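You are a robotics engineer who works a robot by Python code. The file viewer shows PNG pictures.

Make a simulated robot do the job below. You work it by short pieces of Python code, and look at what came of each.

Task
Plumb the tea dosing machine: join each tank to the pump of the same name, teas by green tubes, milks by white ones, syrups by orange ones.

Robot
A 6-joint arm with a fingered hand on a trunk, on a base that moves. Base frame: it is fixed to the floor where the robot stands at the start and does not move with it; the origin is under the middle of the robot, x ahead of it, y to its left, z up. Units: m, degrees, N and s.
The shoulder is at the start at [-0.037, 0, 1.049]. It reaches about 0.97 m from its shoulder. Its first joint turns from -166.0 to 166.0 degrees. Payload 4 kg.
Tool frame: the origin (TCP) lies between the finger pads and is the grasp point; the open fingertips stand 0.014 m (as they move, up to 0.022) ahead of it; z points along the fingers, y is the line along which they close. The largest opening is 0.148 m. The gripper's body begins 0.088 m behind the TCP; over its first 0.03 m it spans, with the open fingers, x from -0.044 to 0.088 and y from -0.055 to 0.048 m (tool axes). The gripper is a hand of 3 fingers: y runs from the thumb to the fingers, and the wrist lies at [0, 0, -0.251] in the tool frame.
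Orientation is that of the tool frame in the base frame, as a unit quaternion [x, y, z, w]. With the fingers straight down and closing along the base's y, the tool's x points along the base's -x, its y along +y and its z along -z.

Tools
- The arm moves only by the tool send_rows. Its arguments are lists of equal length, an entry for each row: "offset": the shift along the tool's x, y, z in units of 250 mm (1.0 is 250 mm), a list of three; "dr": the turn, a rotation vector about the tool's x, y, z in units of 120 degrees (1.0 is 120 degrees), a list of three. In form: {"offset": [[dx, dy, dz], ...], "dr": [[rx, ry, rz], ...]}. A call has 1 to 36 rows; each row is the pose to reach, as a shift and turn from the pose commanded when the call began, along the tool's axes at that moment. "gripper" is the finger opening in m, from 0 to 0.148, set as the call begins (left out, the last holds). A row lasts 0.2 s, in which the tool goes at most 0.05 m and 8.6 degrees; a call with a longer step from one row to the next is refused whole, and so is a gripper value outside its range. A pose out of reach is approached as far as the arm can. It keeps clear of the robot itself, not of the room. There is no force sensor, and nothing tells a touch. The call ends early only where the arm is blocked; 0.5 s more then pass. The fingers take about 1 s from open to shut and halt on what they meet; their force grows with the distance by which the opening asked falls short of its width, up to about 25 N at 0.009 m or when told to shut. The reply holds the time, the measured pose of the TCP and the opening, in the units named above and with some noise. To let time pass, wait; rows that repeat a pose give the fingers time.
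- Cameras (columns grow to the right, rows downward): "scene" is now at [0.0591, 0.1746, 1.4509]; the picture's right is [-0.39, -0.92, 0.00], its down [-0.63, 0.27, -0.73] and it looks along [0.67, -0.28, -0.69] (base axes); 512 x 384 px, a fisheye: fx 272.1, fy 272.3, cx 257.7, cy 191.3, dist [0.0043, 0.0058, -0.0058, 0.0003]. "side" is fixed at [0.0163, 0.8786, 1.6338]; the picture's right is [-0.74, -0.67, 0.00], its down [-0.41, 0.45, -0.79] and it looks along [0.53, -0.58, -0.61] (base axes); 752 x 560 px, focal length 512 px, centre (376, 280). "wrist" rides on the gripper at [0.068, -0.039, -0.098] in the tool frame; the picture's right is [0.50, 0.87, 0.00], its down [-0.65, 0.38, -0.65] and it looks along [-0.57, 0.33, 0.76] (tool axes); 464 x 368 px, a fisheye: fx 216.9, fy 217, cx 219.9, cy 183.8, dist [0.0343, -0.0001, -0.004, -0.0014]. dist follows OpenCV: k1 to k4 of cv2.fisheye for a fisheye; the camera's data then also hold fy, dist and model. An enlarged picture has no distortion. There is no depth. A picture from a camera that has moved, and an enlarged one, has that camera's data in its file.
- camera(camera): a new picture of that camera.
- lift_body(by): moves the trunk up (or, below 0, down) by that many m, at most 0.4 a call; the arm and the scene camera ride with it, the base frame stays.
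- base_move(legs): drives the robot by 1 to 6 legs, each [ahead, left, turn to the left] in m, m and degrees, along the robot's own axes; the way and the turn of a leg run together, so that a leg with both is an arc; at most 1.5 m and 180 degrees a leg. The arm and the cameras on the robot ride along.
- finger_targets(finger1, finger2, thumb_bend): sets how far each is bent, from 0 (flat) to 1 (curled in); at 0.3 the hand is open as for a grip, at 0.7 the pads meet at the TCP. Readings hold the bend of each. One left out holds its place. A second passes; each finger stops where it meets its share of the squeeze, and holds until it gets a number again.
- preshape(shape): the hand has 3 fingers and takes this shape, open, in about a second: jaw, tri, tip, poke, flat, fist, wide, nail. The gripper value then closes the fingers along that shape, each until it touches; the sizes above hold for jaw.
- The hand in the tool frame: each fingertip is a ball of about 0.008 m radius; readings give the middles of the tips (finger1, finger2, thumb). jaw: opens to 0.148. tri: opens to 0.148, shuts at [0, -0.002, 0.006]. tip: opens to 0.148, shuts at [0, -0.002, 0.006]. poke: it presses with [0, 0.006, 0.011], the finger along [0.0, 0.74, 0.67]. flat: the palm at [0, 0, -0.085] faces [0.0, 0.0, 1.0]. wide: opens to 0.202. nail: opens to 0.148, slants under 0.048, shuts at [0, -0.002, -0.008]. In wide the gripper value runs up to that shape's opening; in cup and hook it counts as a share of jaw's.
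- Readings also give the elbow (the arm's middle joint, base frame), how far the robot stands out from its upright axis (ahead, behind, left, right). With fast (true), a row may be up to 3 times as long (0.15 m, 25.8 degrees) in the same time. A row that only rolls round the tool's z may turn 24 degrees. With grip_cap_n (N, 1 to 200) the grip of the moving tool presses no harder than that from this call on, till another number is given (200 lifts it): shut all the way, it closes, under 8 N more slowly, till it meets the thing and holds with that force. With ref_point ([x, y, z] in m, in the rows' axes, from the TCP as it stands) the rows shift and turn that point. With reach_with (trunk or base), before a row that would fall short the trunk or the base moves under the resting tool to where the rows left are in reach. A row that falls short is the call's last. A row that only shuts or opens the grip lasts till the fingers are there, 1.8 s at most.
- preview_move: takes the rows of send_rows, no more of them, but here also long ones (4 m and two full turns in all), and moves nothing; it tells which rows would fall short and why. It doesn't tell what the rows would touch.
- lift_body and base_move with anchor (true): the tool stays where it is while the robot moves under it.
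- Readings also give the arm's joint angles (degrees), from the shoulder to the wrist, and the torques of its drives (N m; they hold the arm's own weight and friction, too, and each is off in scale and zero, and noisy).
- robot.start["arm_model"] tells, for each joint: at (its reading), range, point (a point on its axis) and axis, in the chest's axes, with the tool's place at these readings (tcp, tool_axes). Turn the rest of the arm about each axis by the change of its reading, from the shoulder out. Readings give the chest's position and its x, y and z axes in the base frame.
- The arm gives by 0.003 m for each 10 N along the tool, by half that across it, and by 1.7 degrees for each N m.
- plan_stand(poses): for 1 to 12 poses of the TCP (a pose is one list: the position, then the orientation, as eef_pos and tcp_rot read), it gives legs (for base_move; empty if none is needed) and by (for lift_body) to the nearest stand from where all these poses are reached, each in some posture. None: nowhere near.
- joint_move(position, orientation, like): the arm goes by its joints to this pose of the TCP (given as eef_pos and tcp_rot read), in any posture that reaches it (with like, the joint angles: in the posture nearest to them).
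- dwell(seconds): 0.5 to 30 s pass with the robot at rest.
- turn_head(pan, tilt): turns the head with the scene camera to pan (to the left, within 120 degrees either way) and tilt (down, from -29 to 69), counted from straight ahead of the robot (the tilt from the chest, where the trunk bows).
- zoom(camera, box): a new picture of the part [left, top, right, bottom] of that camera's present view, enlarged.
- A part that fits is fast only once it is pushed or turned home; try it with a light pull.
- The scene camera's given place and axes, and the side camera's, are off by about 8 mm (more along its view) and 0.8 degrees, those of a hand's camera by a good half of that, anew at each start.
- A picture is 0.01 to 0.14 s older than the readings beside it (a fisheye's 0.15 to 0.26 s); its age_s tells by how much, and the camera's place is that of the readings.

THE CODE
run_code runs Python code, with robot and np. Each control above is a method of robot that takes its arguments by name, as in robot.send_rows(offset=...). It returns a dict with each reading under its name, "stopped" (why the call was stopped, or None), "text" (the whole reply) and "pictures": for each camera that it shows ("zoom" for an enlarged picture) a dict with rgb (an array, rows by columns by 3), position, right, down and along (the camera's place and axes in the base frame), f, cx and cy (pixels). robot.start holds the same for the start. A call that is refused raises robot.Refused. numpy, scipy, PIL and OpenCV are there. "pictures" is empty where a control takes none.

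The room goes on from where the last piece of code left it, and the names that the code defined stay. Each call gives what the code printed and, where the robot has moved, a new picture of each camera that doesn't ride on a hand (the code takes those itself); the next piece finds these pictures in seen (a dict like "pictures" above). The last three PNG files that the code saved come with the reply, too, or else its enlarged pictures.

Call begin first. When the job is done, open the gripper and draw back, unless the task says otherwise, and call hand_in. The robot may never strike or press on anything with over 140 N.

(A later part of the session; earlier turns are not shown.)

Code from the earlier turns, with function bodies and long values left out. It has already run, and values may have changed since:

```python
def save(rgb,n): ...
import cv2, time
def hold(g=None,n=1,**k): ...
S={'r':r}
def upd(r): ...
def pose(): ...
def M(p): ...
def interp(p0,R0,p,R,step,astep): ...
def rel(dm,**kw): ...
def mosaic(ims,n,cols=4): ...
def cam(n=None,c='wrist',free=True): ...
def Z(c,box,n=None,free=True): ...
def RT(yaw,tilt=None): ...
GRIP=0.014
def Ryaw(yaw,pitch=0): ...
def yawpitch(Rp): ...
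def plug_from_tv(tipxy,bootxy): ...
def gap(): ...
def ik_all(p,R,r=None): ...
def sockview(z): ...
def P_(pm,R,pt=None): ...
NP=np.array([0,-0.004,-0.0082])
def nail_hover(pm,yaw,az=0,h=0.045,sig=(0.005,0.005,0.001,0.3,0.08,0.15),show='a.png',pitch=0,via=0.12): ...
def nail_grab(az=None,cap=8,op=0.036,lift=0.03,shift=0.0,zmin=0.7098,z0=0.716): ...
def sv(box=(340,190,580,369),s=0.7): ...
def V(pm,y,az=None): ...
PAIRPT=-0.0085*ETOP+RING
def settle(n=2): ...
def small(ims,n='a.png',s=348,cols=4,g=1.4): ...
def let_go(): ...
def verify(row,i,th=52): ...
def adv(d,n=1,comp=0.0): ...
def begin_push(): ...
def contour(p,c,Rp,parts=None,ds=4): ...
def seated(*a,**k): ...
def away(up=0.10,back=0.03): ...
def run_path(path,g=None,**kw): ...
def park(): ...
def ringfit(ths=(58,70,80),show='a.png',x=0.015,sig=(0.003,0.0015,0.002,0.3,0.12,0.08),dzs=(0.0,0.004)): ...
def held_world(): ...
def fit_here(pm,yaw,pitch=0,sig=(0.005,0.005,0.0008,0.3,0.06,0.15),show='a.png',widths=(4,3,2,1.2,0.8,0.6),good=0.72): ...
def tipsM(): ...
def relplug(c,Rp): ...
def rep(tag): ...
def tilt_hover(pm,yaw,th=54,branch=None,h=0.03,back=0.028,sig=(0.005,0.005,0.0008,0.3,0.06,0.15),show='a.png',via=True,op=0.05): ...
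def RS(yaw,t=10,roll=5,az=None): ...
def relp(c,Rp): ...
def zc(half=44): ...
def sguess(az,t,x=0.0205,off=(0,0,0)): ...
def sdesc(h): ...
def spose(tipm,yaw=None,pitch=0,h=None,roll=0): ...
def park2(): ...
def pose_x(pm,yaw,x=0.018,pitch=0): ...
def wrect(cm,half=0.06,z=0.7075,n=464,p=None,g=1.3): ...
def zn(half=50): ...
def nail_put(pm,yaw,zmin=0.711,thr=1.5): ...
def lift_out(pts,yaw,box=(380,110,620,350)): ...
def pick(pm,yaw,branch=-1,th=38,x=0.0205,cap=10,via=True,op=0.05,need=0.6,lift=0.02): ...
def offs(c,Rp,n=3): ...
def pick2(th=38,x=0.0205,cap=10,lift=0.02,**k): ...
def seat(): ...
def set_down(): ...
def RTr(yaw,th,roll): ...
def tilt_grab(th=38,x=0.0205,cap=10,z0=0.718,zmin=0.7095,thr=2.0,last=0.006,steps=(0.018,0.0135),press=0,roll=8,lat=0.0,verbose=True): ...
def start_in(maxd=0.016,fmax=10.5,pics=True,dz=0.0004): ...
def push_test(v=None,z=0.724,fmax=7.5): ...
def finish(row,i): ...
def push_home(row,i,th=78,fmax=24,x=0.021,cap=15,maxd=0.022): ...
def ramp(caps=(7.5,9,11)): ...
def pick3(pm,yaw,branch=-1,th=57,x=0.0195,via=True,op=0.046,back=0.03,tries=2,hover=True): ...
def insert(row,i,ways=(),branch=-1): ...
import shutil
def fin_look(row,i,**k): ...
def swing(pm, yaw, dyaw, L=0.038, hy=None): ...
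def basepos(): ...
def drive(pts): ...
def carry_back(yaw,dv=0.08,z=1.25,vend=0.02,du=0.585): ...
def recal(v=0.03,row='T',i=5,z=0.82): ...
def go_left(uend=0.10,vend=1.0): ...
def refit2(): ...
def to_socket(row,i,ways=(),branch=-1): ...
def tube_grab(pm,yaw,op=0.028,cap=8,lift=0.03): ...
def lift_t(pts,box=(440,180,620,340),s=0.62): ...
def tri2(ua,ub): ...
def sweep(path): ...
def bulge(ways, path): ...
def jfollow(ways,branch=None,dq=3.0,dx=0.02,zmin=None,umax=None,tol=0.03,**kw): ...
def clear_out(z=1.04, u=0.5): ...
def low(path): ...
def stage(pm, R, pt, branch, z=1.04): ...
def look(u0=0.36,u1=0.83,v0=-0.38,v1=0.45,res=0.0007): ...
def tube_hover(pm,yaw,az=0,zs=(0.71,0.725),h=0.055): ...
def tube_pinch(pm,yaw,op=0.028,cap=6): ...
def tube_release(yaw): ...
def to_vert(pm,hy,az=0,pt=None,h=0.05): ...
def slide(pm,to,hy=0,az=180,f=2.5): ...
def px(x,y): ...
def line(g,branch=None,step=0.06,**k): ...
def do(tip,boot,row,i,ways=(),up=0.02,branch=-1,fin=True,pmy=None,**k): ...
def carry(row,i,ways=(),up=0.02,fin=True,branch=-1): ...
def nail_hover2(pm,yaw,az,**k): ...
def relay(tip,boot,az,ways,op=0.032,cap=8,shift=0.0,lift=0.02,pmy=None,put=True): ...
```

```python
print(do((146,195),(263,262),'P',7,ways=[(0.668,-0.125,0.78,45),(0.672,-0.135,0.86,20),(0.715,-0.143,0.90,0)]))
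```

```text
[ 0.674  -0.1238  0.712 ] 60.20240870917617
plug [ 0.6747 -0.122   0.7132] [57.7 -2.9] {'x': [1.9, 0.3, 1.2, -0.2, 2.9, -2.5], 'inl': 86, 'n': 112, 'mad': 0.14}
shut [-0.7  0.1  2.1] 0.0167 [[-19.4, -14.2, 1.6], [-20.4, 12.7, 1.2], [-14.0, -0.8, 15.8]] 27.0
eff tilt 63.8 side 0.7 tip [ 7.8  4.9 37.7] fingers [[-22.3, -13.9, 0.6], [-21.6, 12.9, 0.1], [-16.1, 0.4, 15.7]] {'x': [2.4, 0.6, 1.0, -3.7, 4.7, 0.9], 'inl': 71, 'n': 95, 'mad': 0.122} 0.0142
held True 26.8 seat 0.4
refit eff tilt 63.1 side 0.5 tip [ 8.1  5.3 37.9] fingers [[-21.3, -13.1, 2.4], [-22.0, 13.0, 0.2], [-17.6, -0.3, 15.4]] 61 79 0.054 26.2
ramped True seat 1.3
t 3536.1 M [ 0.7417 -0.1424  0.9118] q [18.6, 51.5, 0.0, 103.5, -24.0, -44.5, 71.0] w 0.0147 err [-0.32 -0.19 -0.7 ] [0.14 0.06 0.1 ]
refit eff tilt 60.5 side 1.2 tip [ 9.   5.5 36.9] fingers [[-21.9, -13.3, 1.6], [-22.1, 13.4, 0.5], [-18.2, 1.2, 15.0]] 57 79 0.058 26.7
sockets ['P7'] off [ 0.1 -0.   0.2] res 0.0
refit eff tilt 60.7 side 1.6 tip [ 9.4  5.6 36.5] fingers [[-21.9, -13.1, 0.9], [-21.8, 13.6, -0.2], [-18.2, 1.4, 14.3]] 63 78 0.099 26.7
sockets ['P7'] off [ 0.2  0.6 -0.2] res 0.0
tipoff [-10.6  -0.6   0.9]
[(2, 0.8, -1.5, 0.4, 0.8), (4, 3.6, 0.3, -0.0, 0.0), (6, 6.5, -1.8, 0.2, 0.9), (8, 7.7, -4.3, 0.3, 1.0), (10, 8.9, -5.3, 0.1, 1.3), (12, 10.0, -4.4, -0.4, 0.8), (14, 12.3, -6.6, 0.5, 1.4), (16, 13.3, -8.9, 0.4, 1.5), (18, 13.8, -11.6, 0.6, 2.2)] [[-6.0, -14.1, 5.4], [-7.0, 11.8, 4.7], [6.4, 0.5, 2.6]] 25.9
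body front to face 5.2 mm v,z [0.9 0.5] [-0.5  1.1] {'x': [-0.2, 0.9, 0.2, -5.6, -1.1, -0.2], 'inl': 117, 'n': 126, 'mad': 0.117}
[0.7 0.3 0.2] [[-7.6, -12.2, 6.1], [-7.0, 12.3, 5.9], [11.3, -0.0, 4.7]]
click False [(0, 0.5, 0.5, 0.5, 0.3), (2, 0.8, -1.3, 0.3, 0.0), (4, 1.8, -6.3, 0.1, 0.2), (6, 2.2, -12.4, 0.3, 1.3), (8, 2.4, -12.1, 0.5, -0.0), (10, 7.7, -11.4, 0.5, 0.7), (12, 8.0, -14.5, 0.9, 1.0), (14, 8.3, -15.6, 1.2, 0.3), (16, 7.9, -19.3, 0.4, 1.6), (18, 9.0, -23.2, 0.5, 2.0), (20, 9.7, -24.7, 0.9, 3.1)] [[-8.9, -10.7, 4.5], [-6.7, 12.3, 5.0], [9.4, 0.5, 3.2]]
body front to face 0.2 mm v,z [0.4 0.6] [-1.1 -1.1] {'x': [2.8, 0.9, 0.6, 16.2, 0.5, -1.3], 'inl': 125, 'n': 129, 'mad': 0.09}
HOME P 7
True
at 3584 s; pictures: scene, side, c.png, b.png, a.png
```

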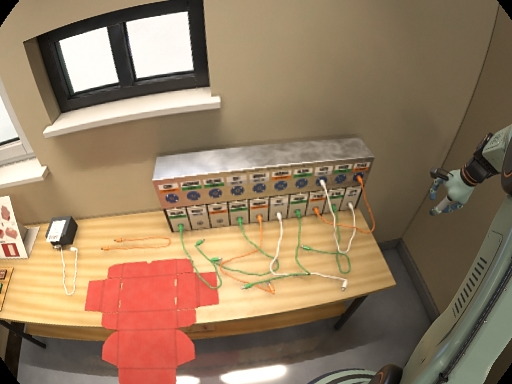

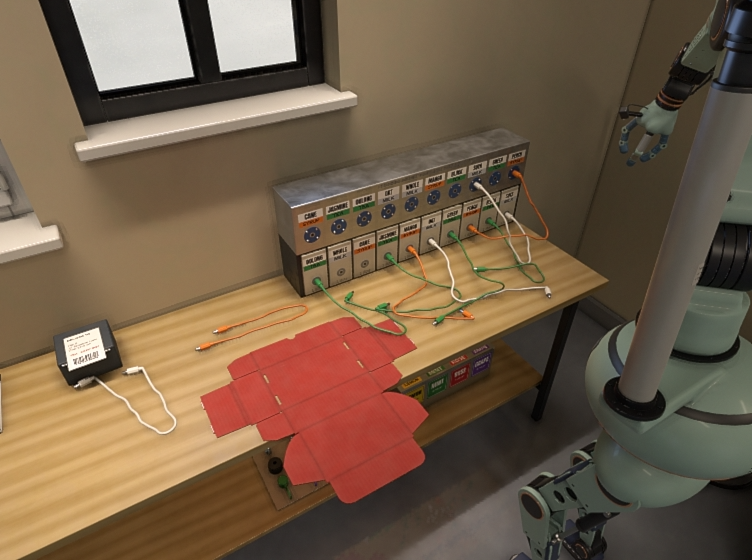

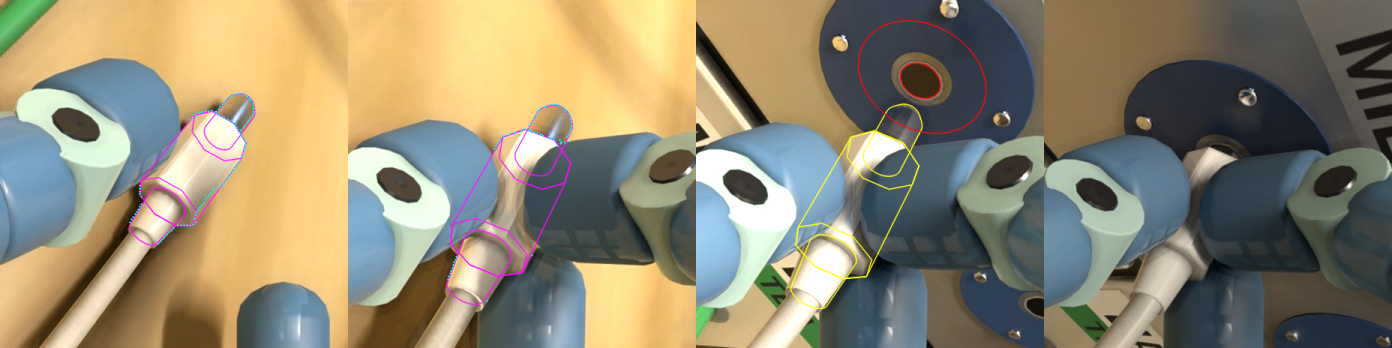

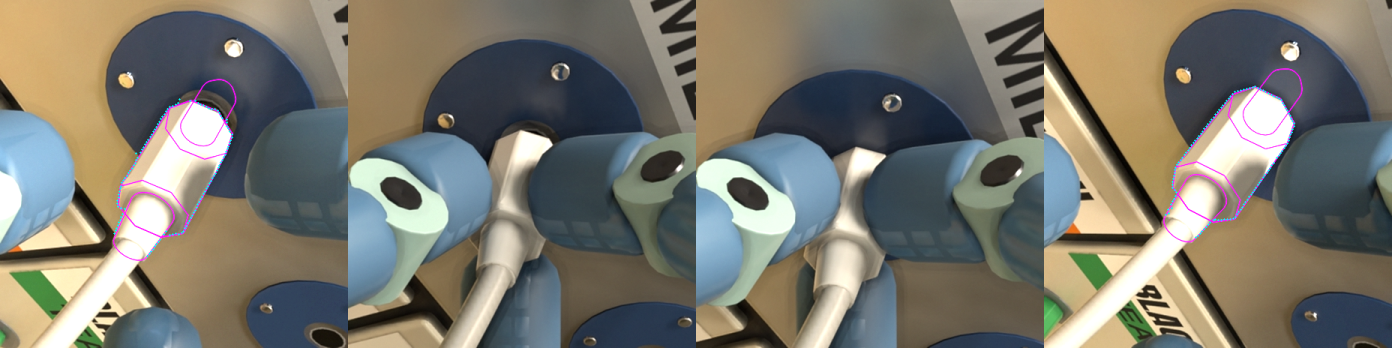

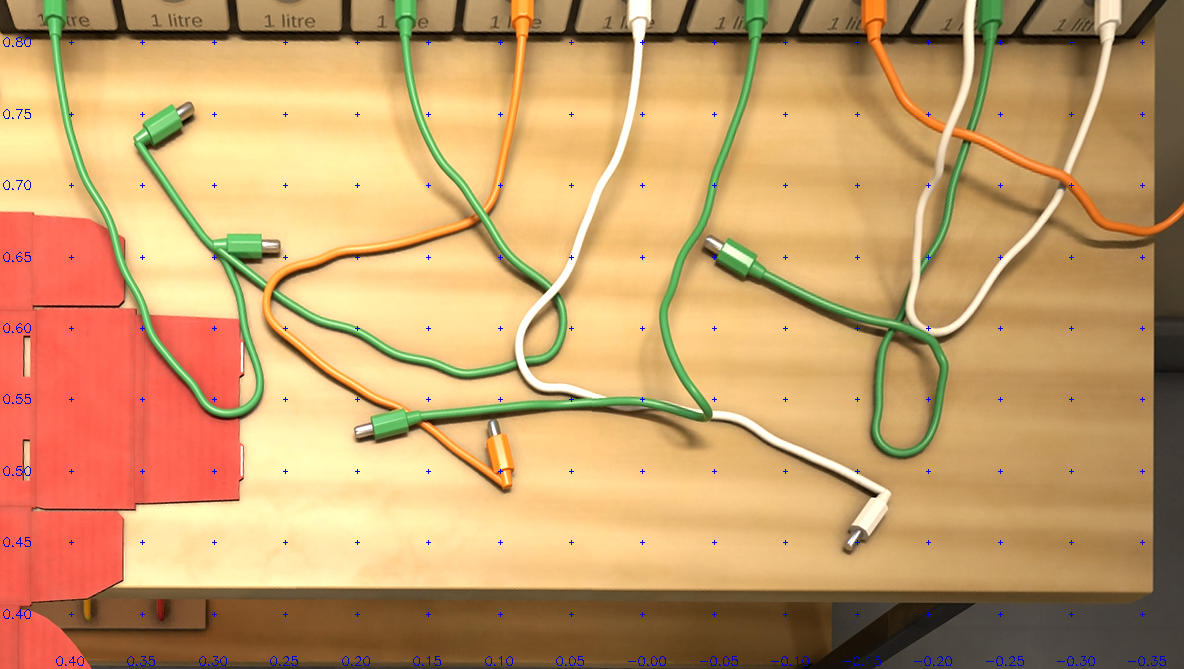

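```python
print(do((706,238),(765,274),'P',6,ways=[(0.64,-0.065,0.78,45),(0.66,-0.06,0.86,20),(0.715,-0.063,0.90,0)]))
```

```text
[ 0.6485 -0.0687  0.712 ] 58.6097318958122
plug [ 0.651  -0.0682  0.7123] [57.2 -2.5] {'x': [1.7, -2.0, 0.3, 11.2, 2.3, -1.6], 'inl': 111, 'n': 125, 'mad': 0.056}
shut [-0.2  0.5  2.7] 0.0162 [[-18.9, -12.1, 3.1], [-19.9, 12.8, 2.5], [-14.0, 1.1, 15.2]] 24.9
eff tilt 59.3 side 0.4 tip [ 7.9  5.  37.3] fingers [[-20.6, -13.4, 4.0], [-21.6, 13.3, 1.1], [-14.8, 0.8, 17.7]] {'x': [1.6, 0.1, -0.6, -3.9, 0.3, 0.4], 'inl': 73, 'n': 101, 'mad': 0.103} 0.0143
held True 26.9 seat 2.5
refit eff tilt 63.3 side 1.4 tip [ 7.2  3.6 37.1] fingers [[-20.5, -12.8, 3.2], [-20.9, 12.7, 0.7], [-17.5, -0.1, 13.5]] 68 79 0.103 25.6
ramped True seat 1.9
t 3627.4 M [ 0.7447 -0.0644  0.9152] q [9.3, 50.0, 0.0, 107.6, -10.1, -46.4, 64.1] w 0.0116 err [0.43 0.09 0.76] [-0.13 -0.16  0.15]
refit eff tilt 59.9 side 3.8 tip [ 9.2  3.  36.6] fingers [[-20.4, -13.4, 3.3], [-20.7, 12.6, 1.3], [-18.3, -0.2, 13.8]] 85 93 0.051 26.2
sockets ['P6'] off [0.7 0.6 0.6] res 0.1
refit eff tilt 59.4 side 3.5 tip [ 9.3  3.3 36.7] fingers [[-21.4, -12.6, 4.5], [-20.8, 12.6, 1.5], [-18.6, 0.1, 14.2]] 79 91 0.048 25.4
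sockets ['P6'] off [1.  0.7 0.7] res 0.1
tipoff [-11.7   0.1  -0.2]
[(2, 2.1, 0.1, 0.8, 0.0), (4, 4.6, -0.0, 0.4, 0.6)] [[-3.3, -6.9, 6.8], [-4.0, 6.8, 6.7], [6.8, -0.1, 7.6]] 13.7
False
at 3633 s; pictures: scene, side, a.png, c.png
```

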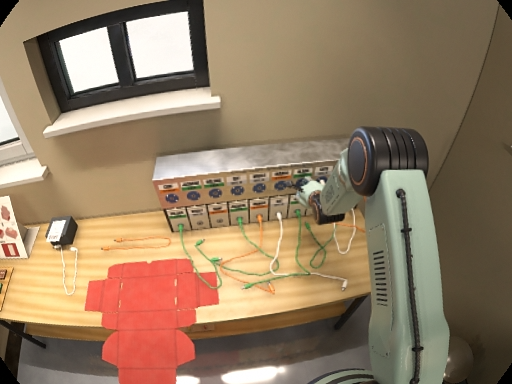

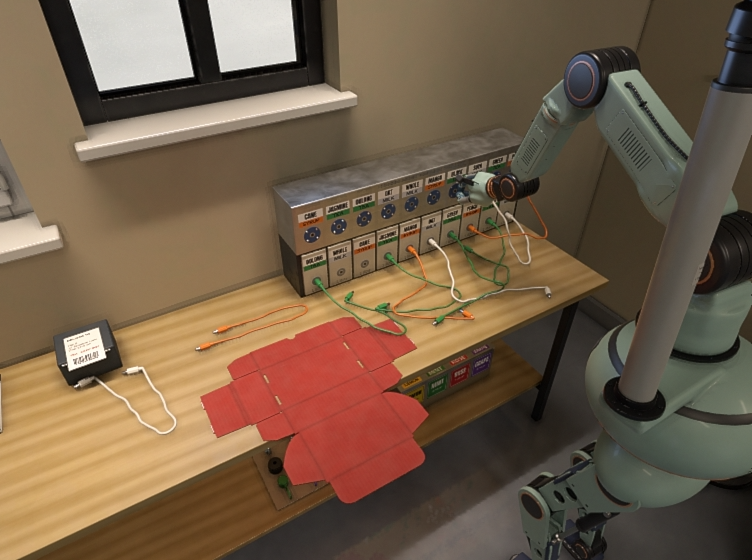

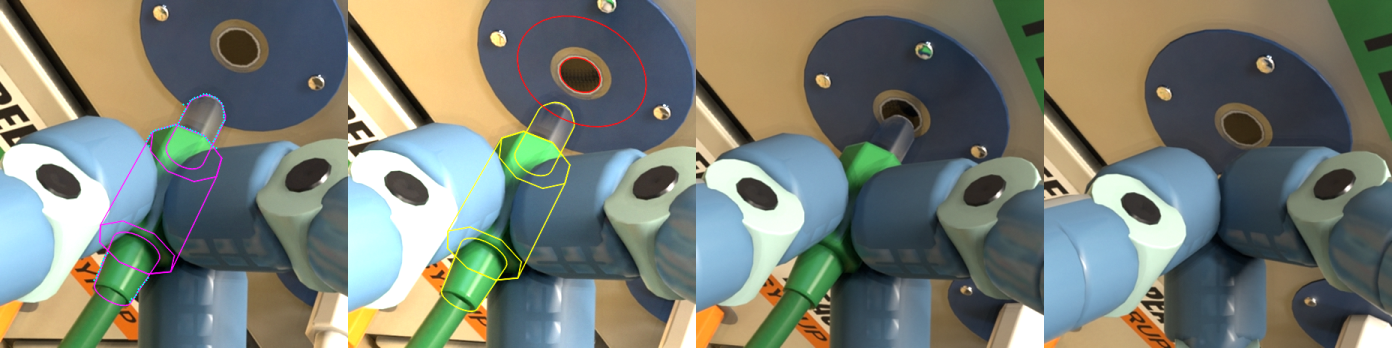

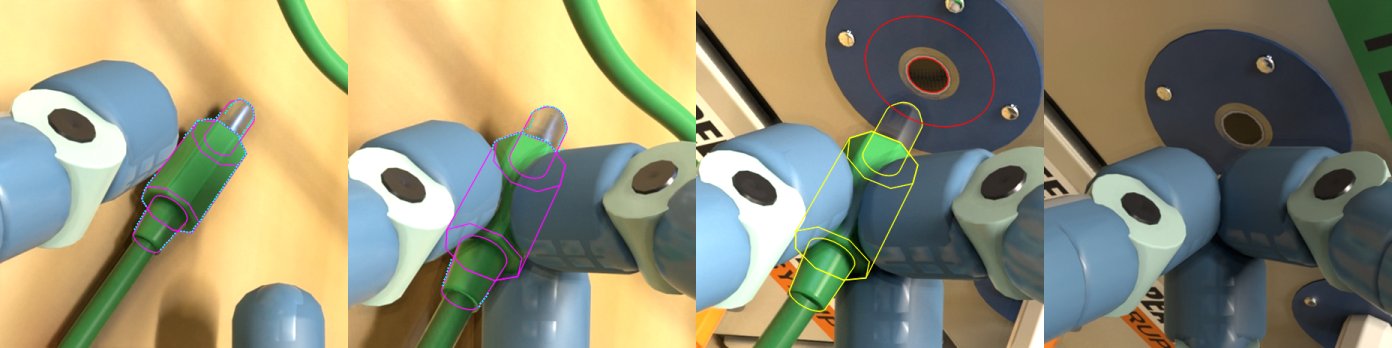

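```python
rel((-0.04,0,0.01),step=0.01);upd(hold(0.046,n=1));look(0.40,0.83,-0.40,0.12,0.0005)
```

```text
at 3641 s; pictures: scene, side, a.png
```

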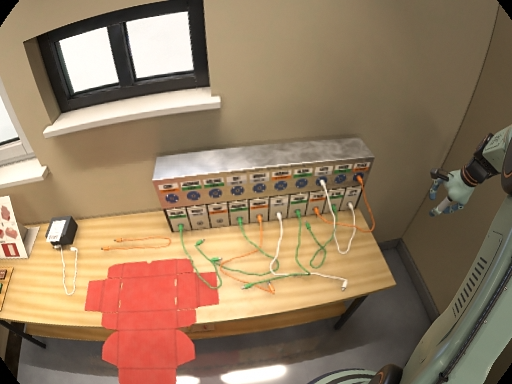

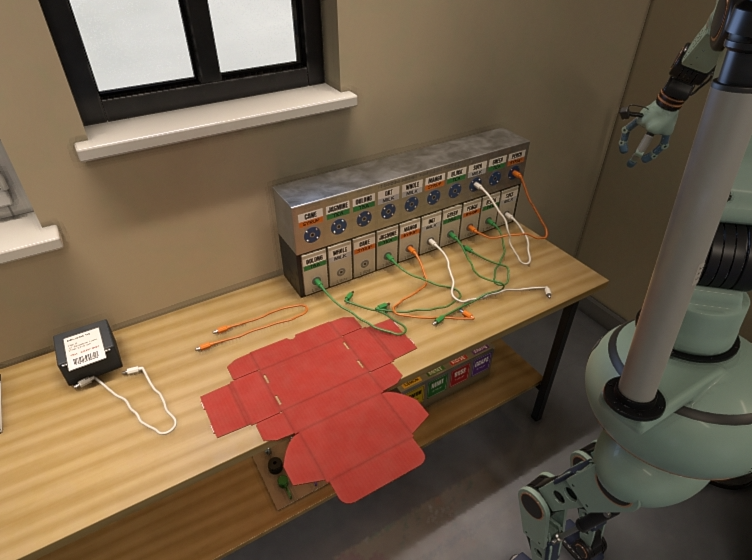

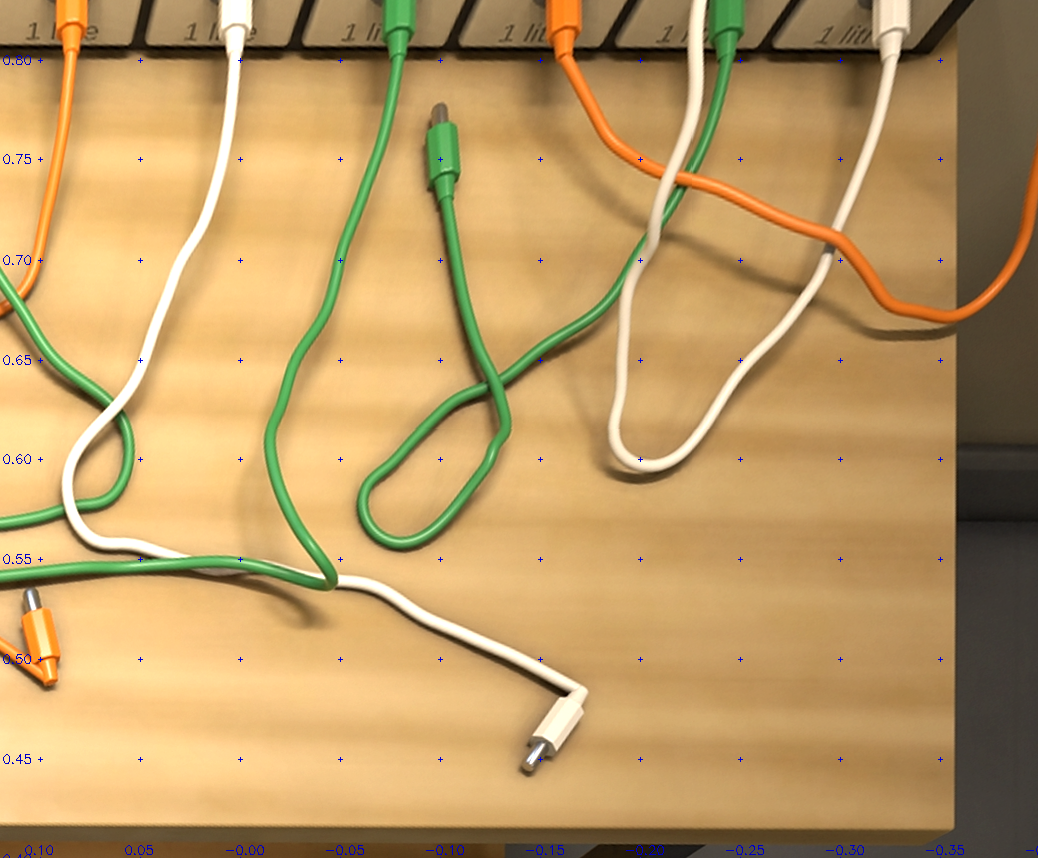

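```python
SEAT=[0.0036]
def pick3(pm,yaw,branch=-1,th=57,x=0.0195,via=True,op=0.046,back=0.03,tries=3,hover=True,smax=None):
    if hover: tilt_hover(pm,yaw,th=th,branch=branch,via=via,show=None,op=op,back=back)
    for k in range(tries):
        if S['info']['inl']<0.55*S['info']['n'] or S['info']['inl']<55: small(S['ims'],s=464,g=1);print('poor fit');return False
        ok=pick2(th=th,x=x,cap=5.5,lift=0.013,roll=2,steps=(0.018,),last=0.0,verbose=False)
        if ok and seat()<(smax or SEAT[0])+0.0004*k:
            ok=ramp();S['pims']+=S['ims']
            if ok: small(S['pims'],g=1);return True
        if k<tries-1:
            if gap()>20: pm,yaw=set_down()
            else:
                c,Rp=S['tp'];pm=M(c-GRIP*Rp[:,0]);yaw=yawpitch(Rp)[0];rel((0,0,0.014),step=0.007);upd(hold(0.044,n=3))
            fit_here(pm,yaw,show=None)
    small(S['pims'],g=1);return False
print(do((440,103),(446,200),'P',6,ways=[(0.725,-0.098,0.755,3),(0.715,-0.085,0.82,2),(0.72,-0.065,0.89,0)],up=0.003,smax=0.002,op=0.04))
```

```text
[ 0.7498 -0.1018  0.712 ] 3.5395591685499572
plug [ 0.749  -0.1006  0.7121] [ 3.1 -2.3] {'x': [-0.7, 1.2, 0.1, -9.2, 2.3, -0.2], 'inl': 101, 'n': 105, 'mad': 0.054}
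shut [-1.5  0.9  3.7] 0.0169 [[-19.5, -12.8, 2.9], [-20.6, 13.4, 2.2], [-14.6, -0.2, 15.9]] 26.2
eff tilt 58.0 side -3.7 tip [ 7.   6.3 35.3] fingers [[-20.1, -13.8, 2.4], [-20.8, 14.0, 1.0], [-11.2, -0.2, 17.6]] {'x': [1.0, -0.5, 0.4, -2.9, -0.9, -3.7], 'inl': 76, 'n': 100, 'mad': 0.072} 0.0161
held True 27.9 seat 1.7
refit eff tilt 57.8 side 0.8 tip [ 9.4  4.4 34.3] fingers [[-20.1, -12.9, 2.0], [-21.0, 12.7, 0.7], [-14.1, -0.8, 14.6]] 60 82 0.075 25.6
ramped True seat 1.4
t 3679.7 M [ 0.746  -0.0645  0.9137] q [9.5, 48.0, 0.0, 105.8, -12.8, -37.3, 66.6] w 0.0146 err [-0.12  0.5  -0.15] [ 0.11 -0.2   0.05]
refit eff tilt 51.5 side -1.1 tip [11.1  6.6 33.1] fingers [[-19.9, -13.0, 3.0], [-20.0, 12.8, 0.8], [-14.4, 0.5, 14.2]] 69 90 0.049 25.9
sockets ['P6'] off [ 0.4  0.7 -0. ] res 0.0
refit eff tilt 49.7 side -1.1 tip [11.6  7.2 32.8] fingers [[-20.1, -12.8, 3.3], [-20.2, 13.0, 1.0], [-12.8, -0.3, 13.7]] 70 87 0.071 25.9
sockets ['P6'] off [0.5 0.3 0.3] res 0.0
tipoff [-11.1  -0.2   0.5]
[(2, 2.4, 0.1, 0.1, 0.0), (4, 3.9, 0.5, 0.1, -0.4), (6, 5.5, 0.0, 0.2, -0.4), (8, 8.4, -2.2, -0.2, -0.7), (10, 8.8, -1.6, -0.1, 0.1), (12, 12.4, -3.2, 0.6, 1.4), (14, 13.1, -5.5, 0.4, 0.6), (16, 14.0, -8.2, 0.3, 1.4), (18, 15.6, -10.3, 0.6, 2.5)] [[-6.9, -11.7, 3.9], [-7.5, 12.9, 3.9], [4.9, 0.4, 1.7]] 24.6
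body front to face 3.8 mm v,z [ 1.  -0.5] [0.5 0.4] {'x': [-2.8, 0.5, -0.8, 29.0, 0.2, 0.9], 'inl': 127, 'n': 135, 'mad': 0.076}
[ 0.1 -0.2  0.7] [[-6.8, -11.8, 6.2], [-5.8, 11.0, 5.1], [11.2, -0.4, 4.9]]
click True [(0, 0.5, 0.7, -0.1, 0.6), (2, 0.9, -4.4, 0.5, 0.8), (4, 1.1, -7.5, 0.8, 0.6), (6, 1.4, -9.8, 0.1, 0.2), (8, 2.7, -13.2, 0.6, 0.5), (10, 7.2, -11.7, 1.0, 0.6), (12, 7.7, -18.6, 1.2, 2.1)] [[-7.8, -11.4, 4.9], [-5.8, 11.0, 5.1], [11.2, -0.4, 4.9]]
body front to face -1.1 mm v,z [ 0.5 -0. ] [0.8 1.3] {'x': [2.1, 0.1, -0.4, 19.4, -0.5, 1.6], 'inl': 117, 'n': 130, 'mad': 0.085}
HOME P 6
True
at 3722 s; pictures: scene, side, c.png, b.png, a.png
```

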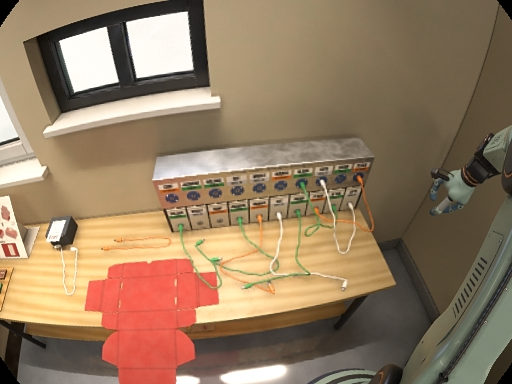

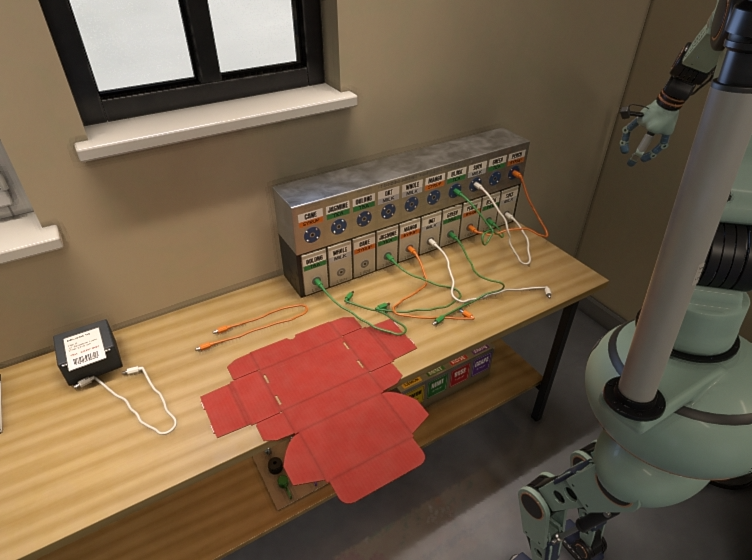

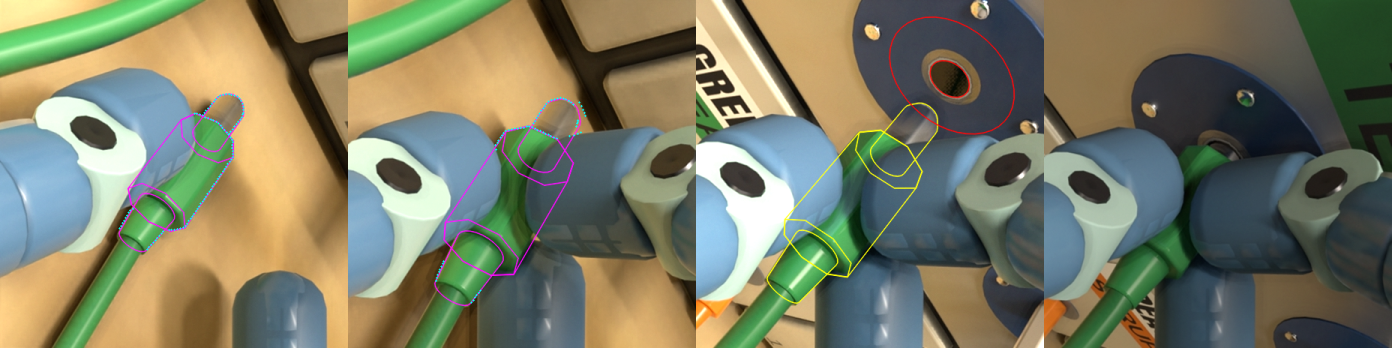

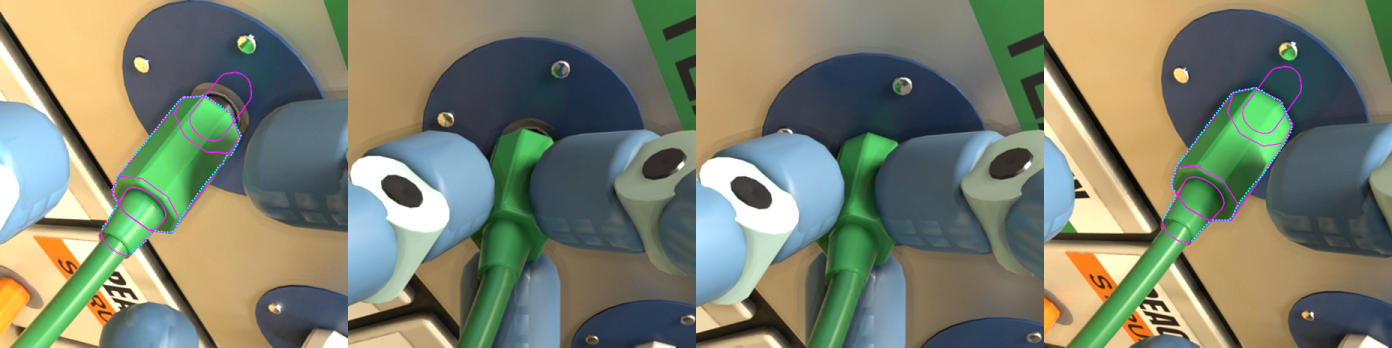

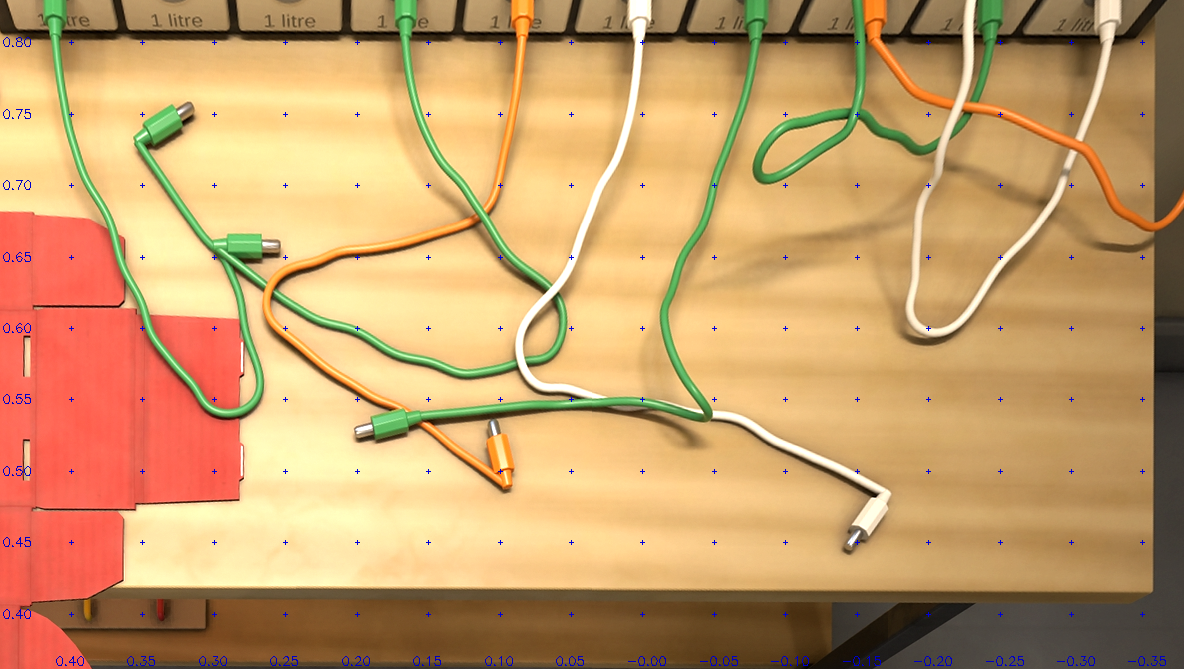

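```python
pm,yaw=plug_from_tv((355,434),(422,416));pm[2]=0.714;nail_hover2(pm,yaw,0)
```

```text
plug [0.5307 0.1771 0.7141] [105.5   4.7] {'x': [1.9, 1.9, -0.1, 6.0, -4.6, 0.7], 'inl': 151, 'n': 165, 'mad': 0.066}
at 3735 s; pictures: scene, side, a.png
```

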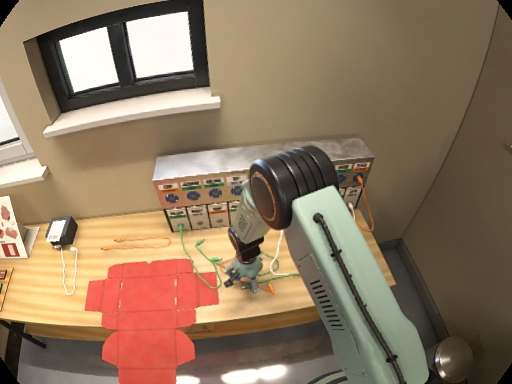

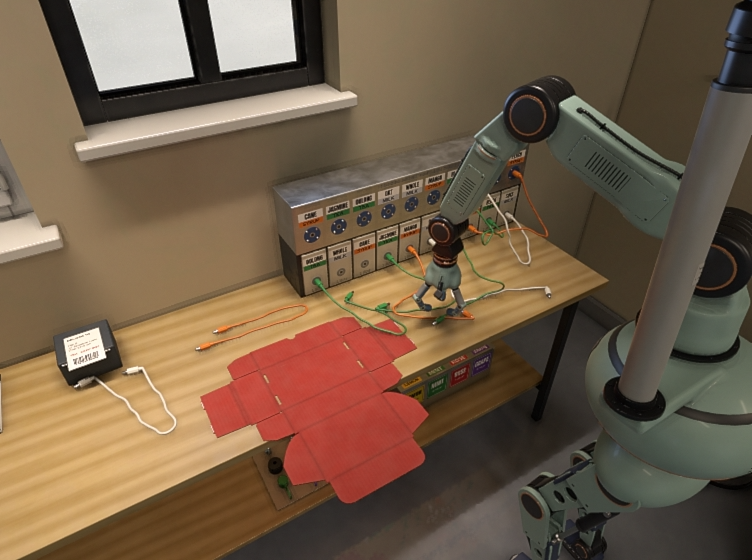

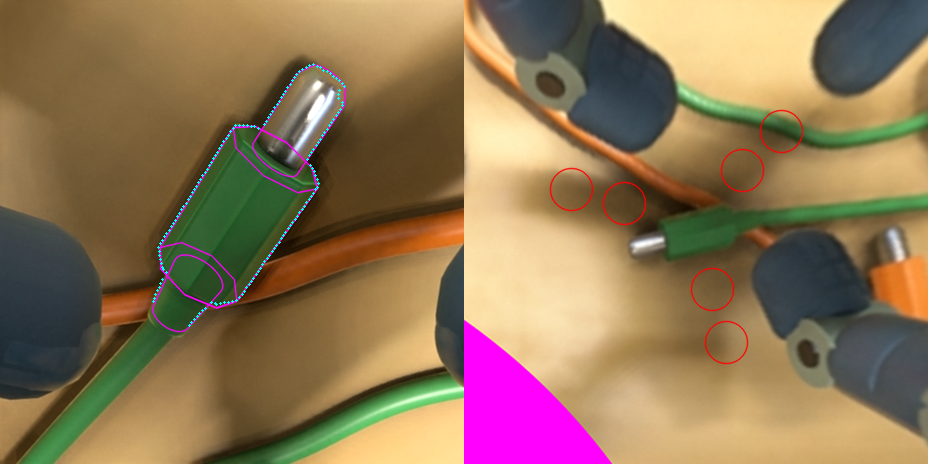

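```python
w=nail_grab(op=0.027,shift=-0.003,lift=0.035);small(S['ims']+[cv2.resize(sv((390,255,490,355),1),(464,464))],s=464,g=1.2)
```

```text
[(0.7173, 1.0), (0.7165, 1.9)] width 0.0152 0.0144 [[-3.9, -13.0, -8.4], [-8.5, 14.9, -8.4], [13.3, -1.7, -8.7]]
at 3746 s; pictures: scene, side, a.png
```

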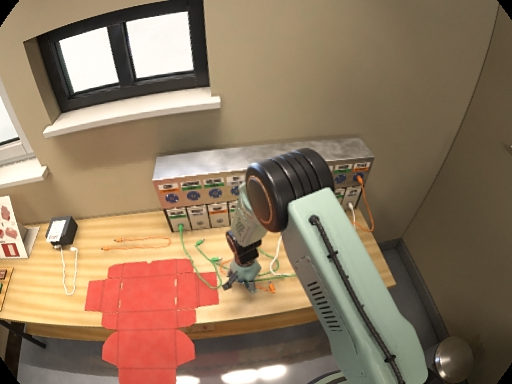

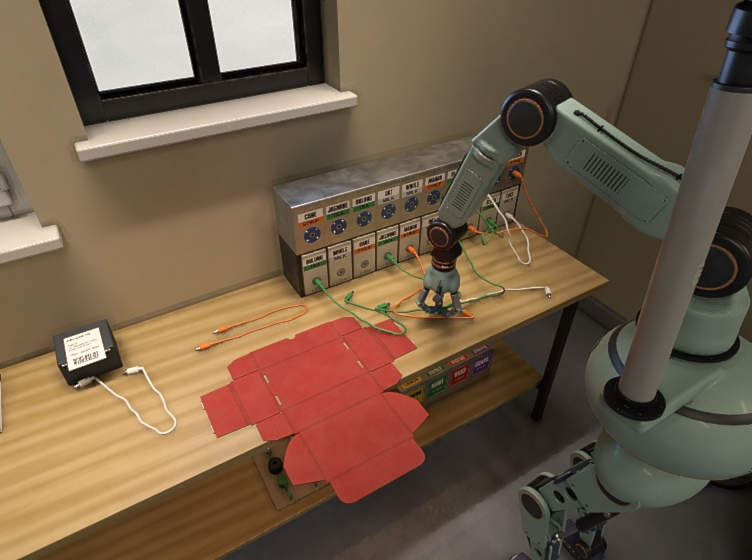

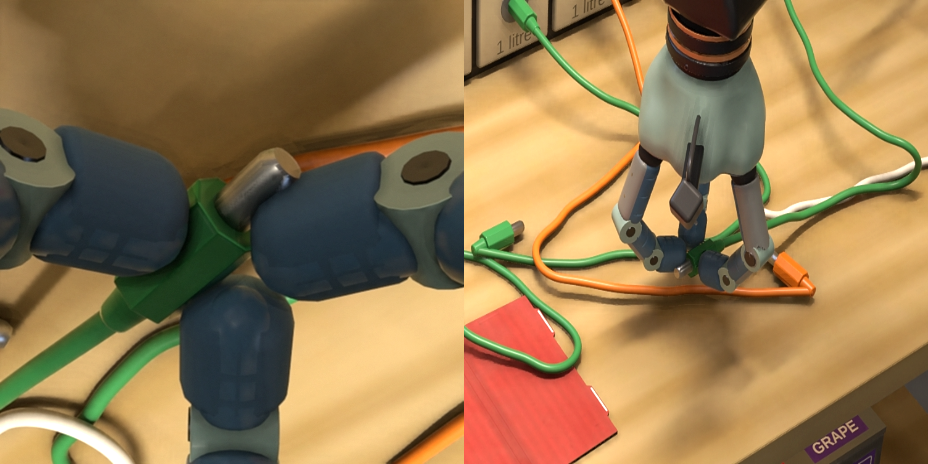

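```python
lift_out([(0.50,0.12,0.84,80),(0.465,0.0,0.91,20),(0.47,-0.14,0.89,-40),(0.50,-0.24,0.80,-70),(0.515,-0.27,0.755,-75)],yaw,box=(420,190,620,350));shutil.copy('a.png','b.png')
if S['r']['width']>0.008: save(nail_put((0.515,-0.27),-75),'a.png')
```

```text
0.0131 0.0 LOST
at 3755 s; pictures: scene, side, a.png, b.png
```

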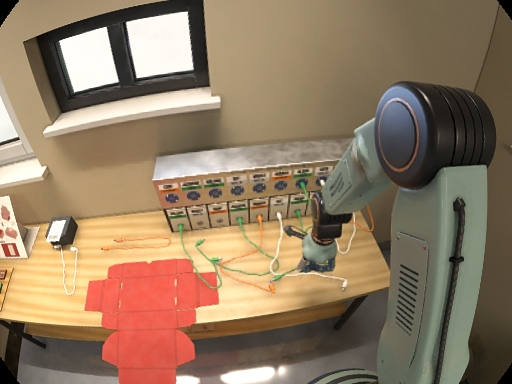

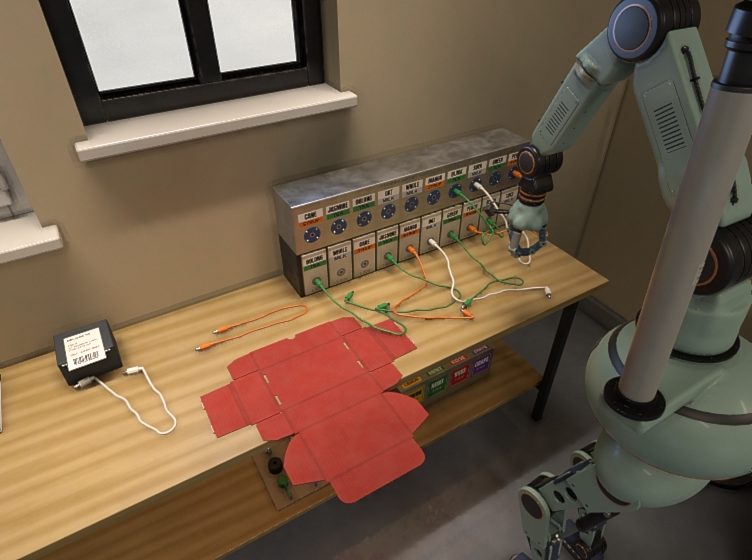

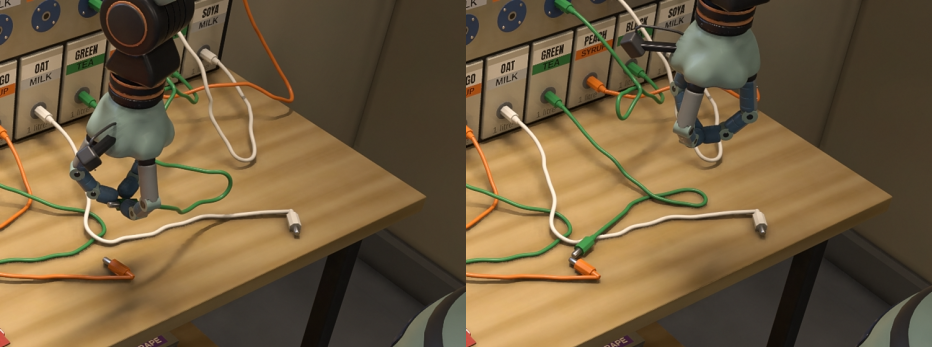

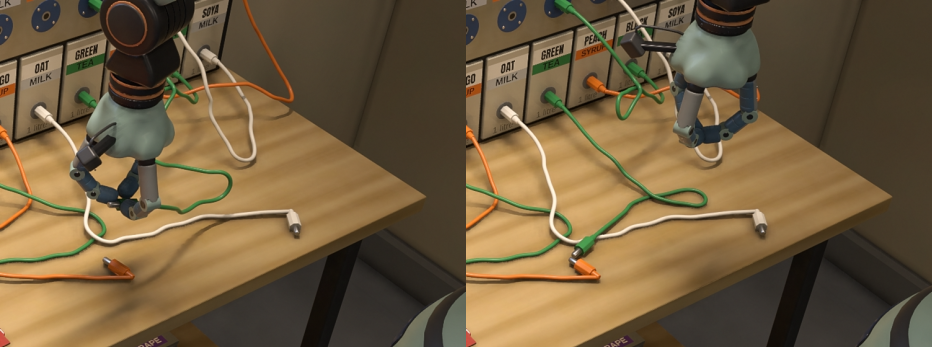

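```python
upd(hold(0.046,n=1));look(0.40,0.83,-0.30,0.30,0.00052)
```

```text
at 3762 s; pictures: scene, side, a.png
```

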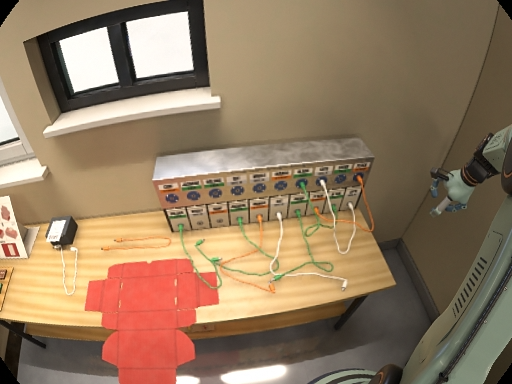

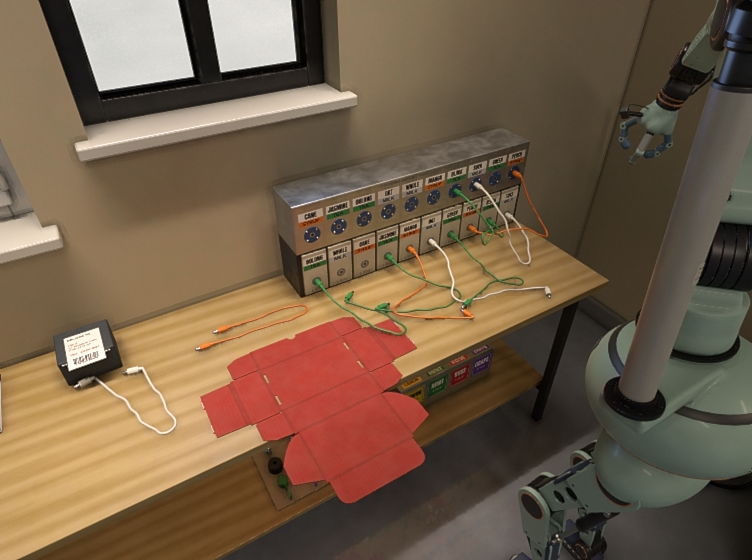

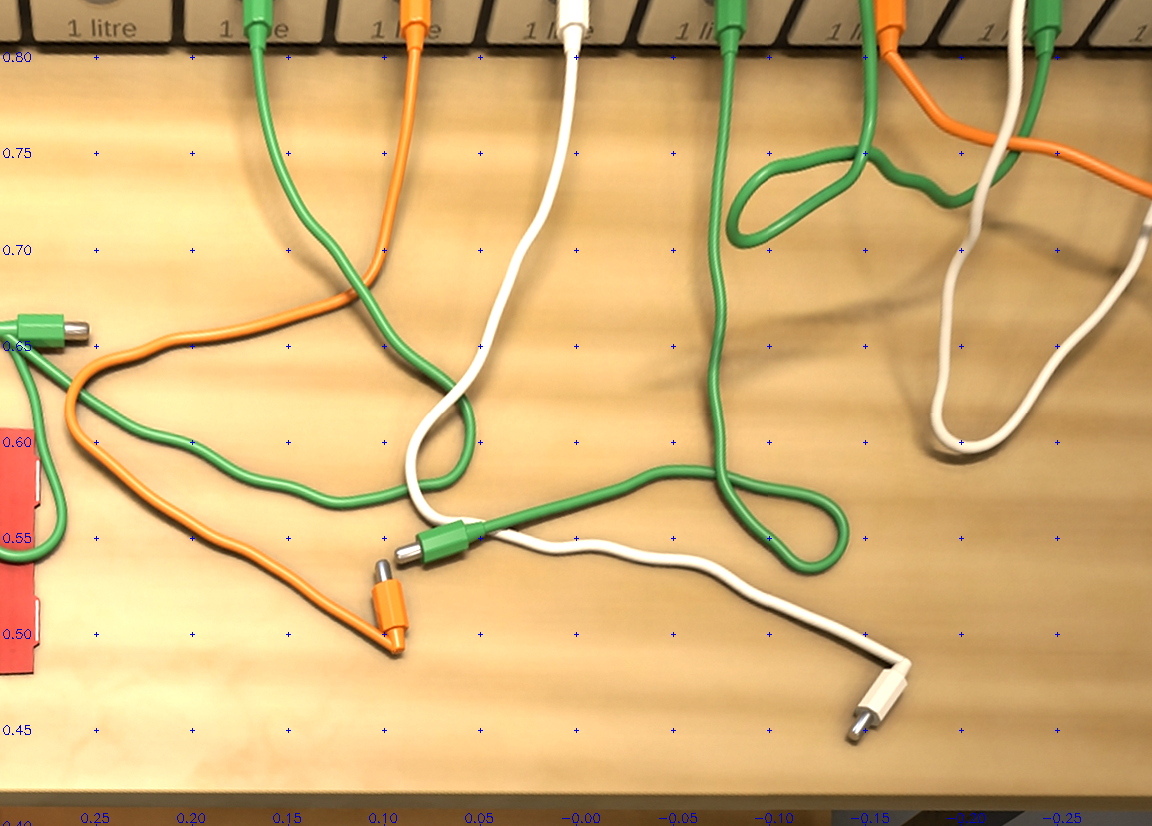

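```python
print([np.round(s_).tolist() for s_ in ik_all(*V((0.578,-0.022,0.72),115,180))])
tube_hover((0.578,-0.022,0.712),115,az=180,zs=(0.709,0.72))
```

```text
[[5.0, 62.0, 0.0, 92.0, 1.0, 21.0, 150.0]]
at 3771 s; pictures: scene, side, a.png
```

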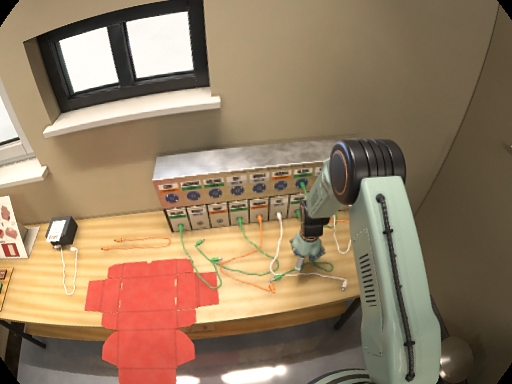

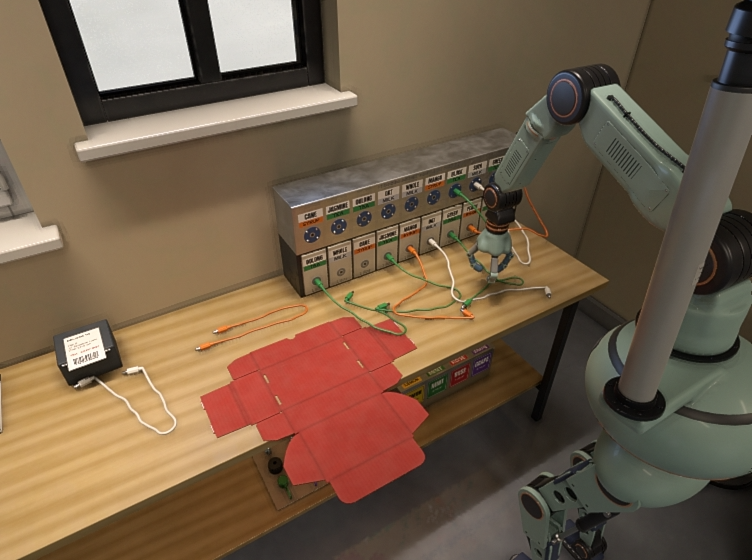

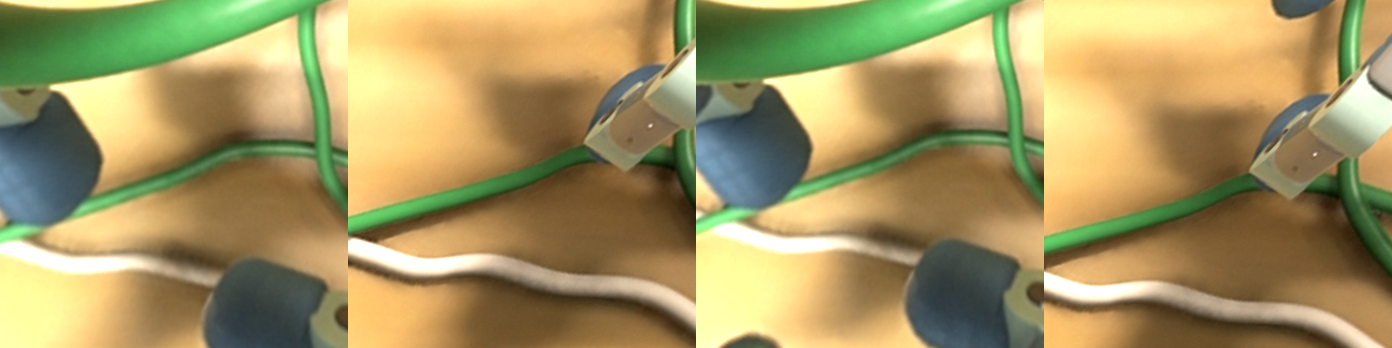

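```python
a=Z('side',(445,185,555,295));b=Z('scene',(275,195,350,275));save(np.hstack([a['rgb'],cv2.resize(b['rgb'],(560,560))]),'a.png');save(cam()['rgb'],'b.png');p,R=pose();print(M(p+R@[0.068,-0.039,-0.098]))
```

```text
[ 0.6374 -0.0686  0.8575]
at 3771 s; pictures: a.png, b.png
```

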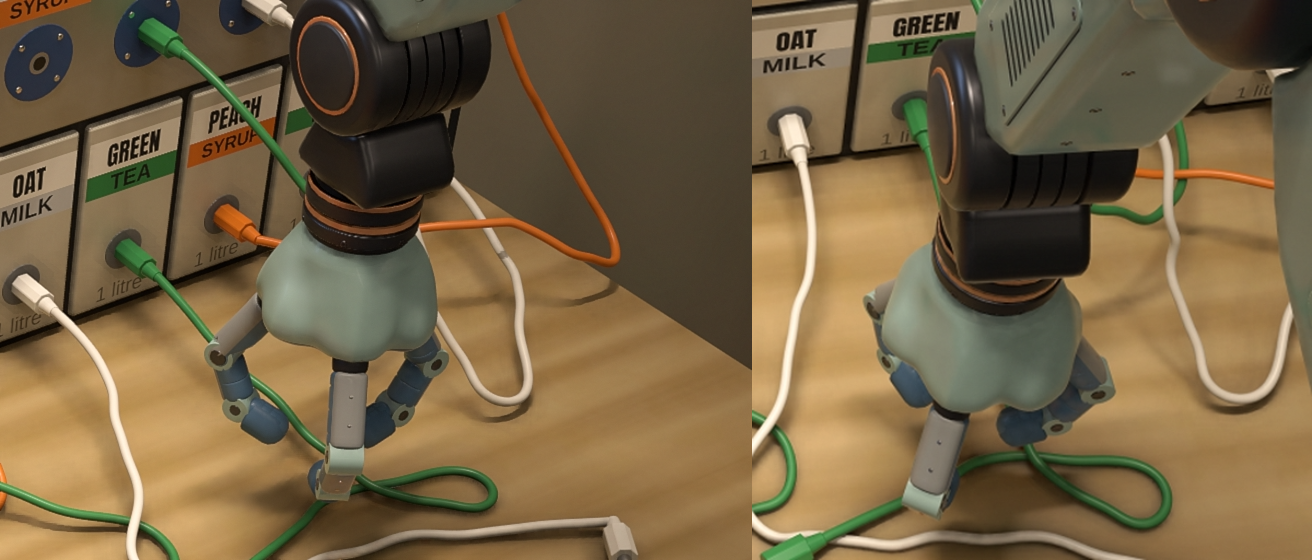

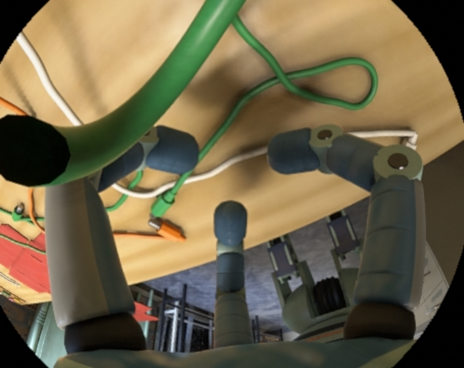

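```python
rel((0,0,0.07),step=0.01);upd(hold(n=1));a=sv((445,170,555,280),0.6);rel((0,0,0.07),step=0.015);b=sv((445,170,555,280),0.6);save(np.hstack([a,b]),'b.png')
tube_hover((0.577,-0.018,0.712),105,az=0,zs=(0.709,0.72))
```

```text
at 3787 s; pictures: scene, side, b.png, a.png
```

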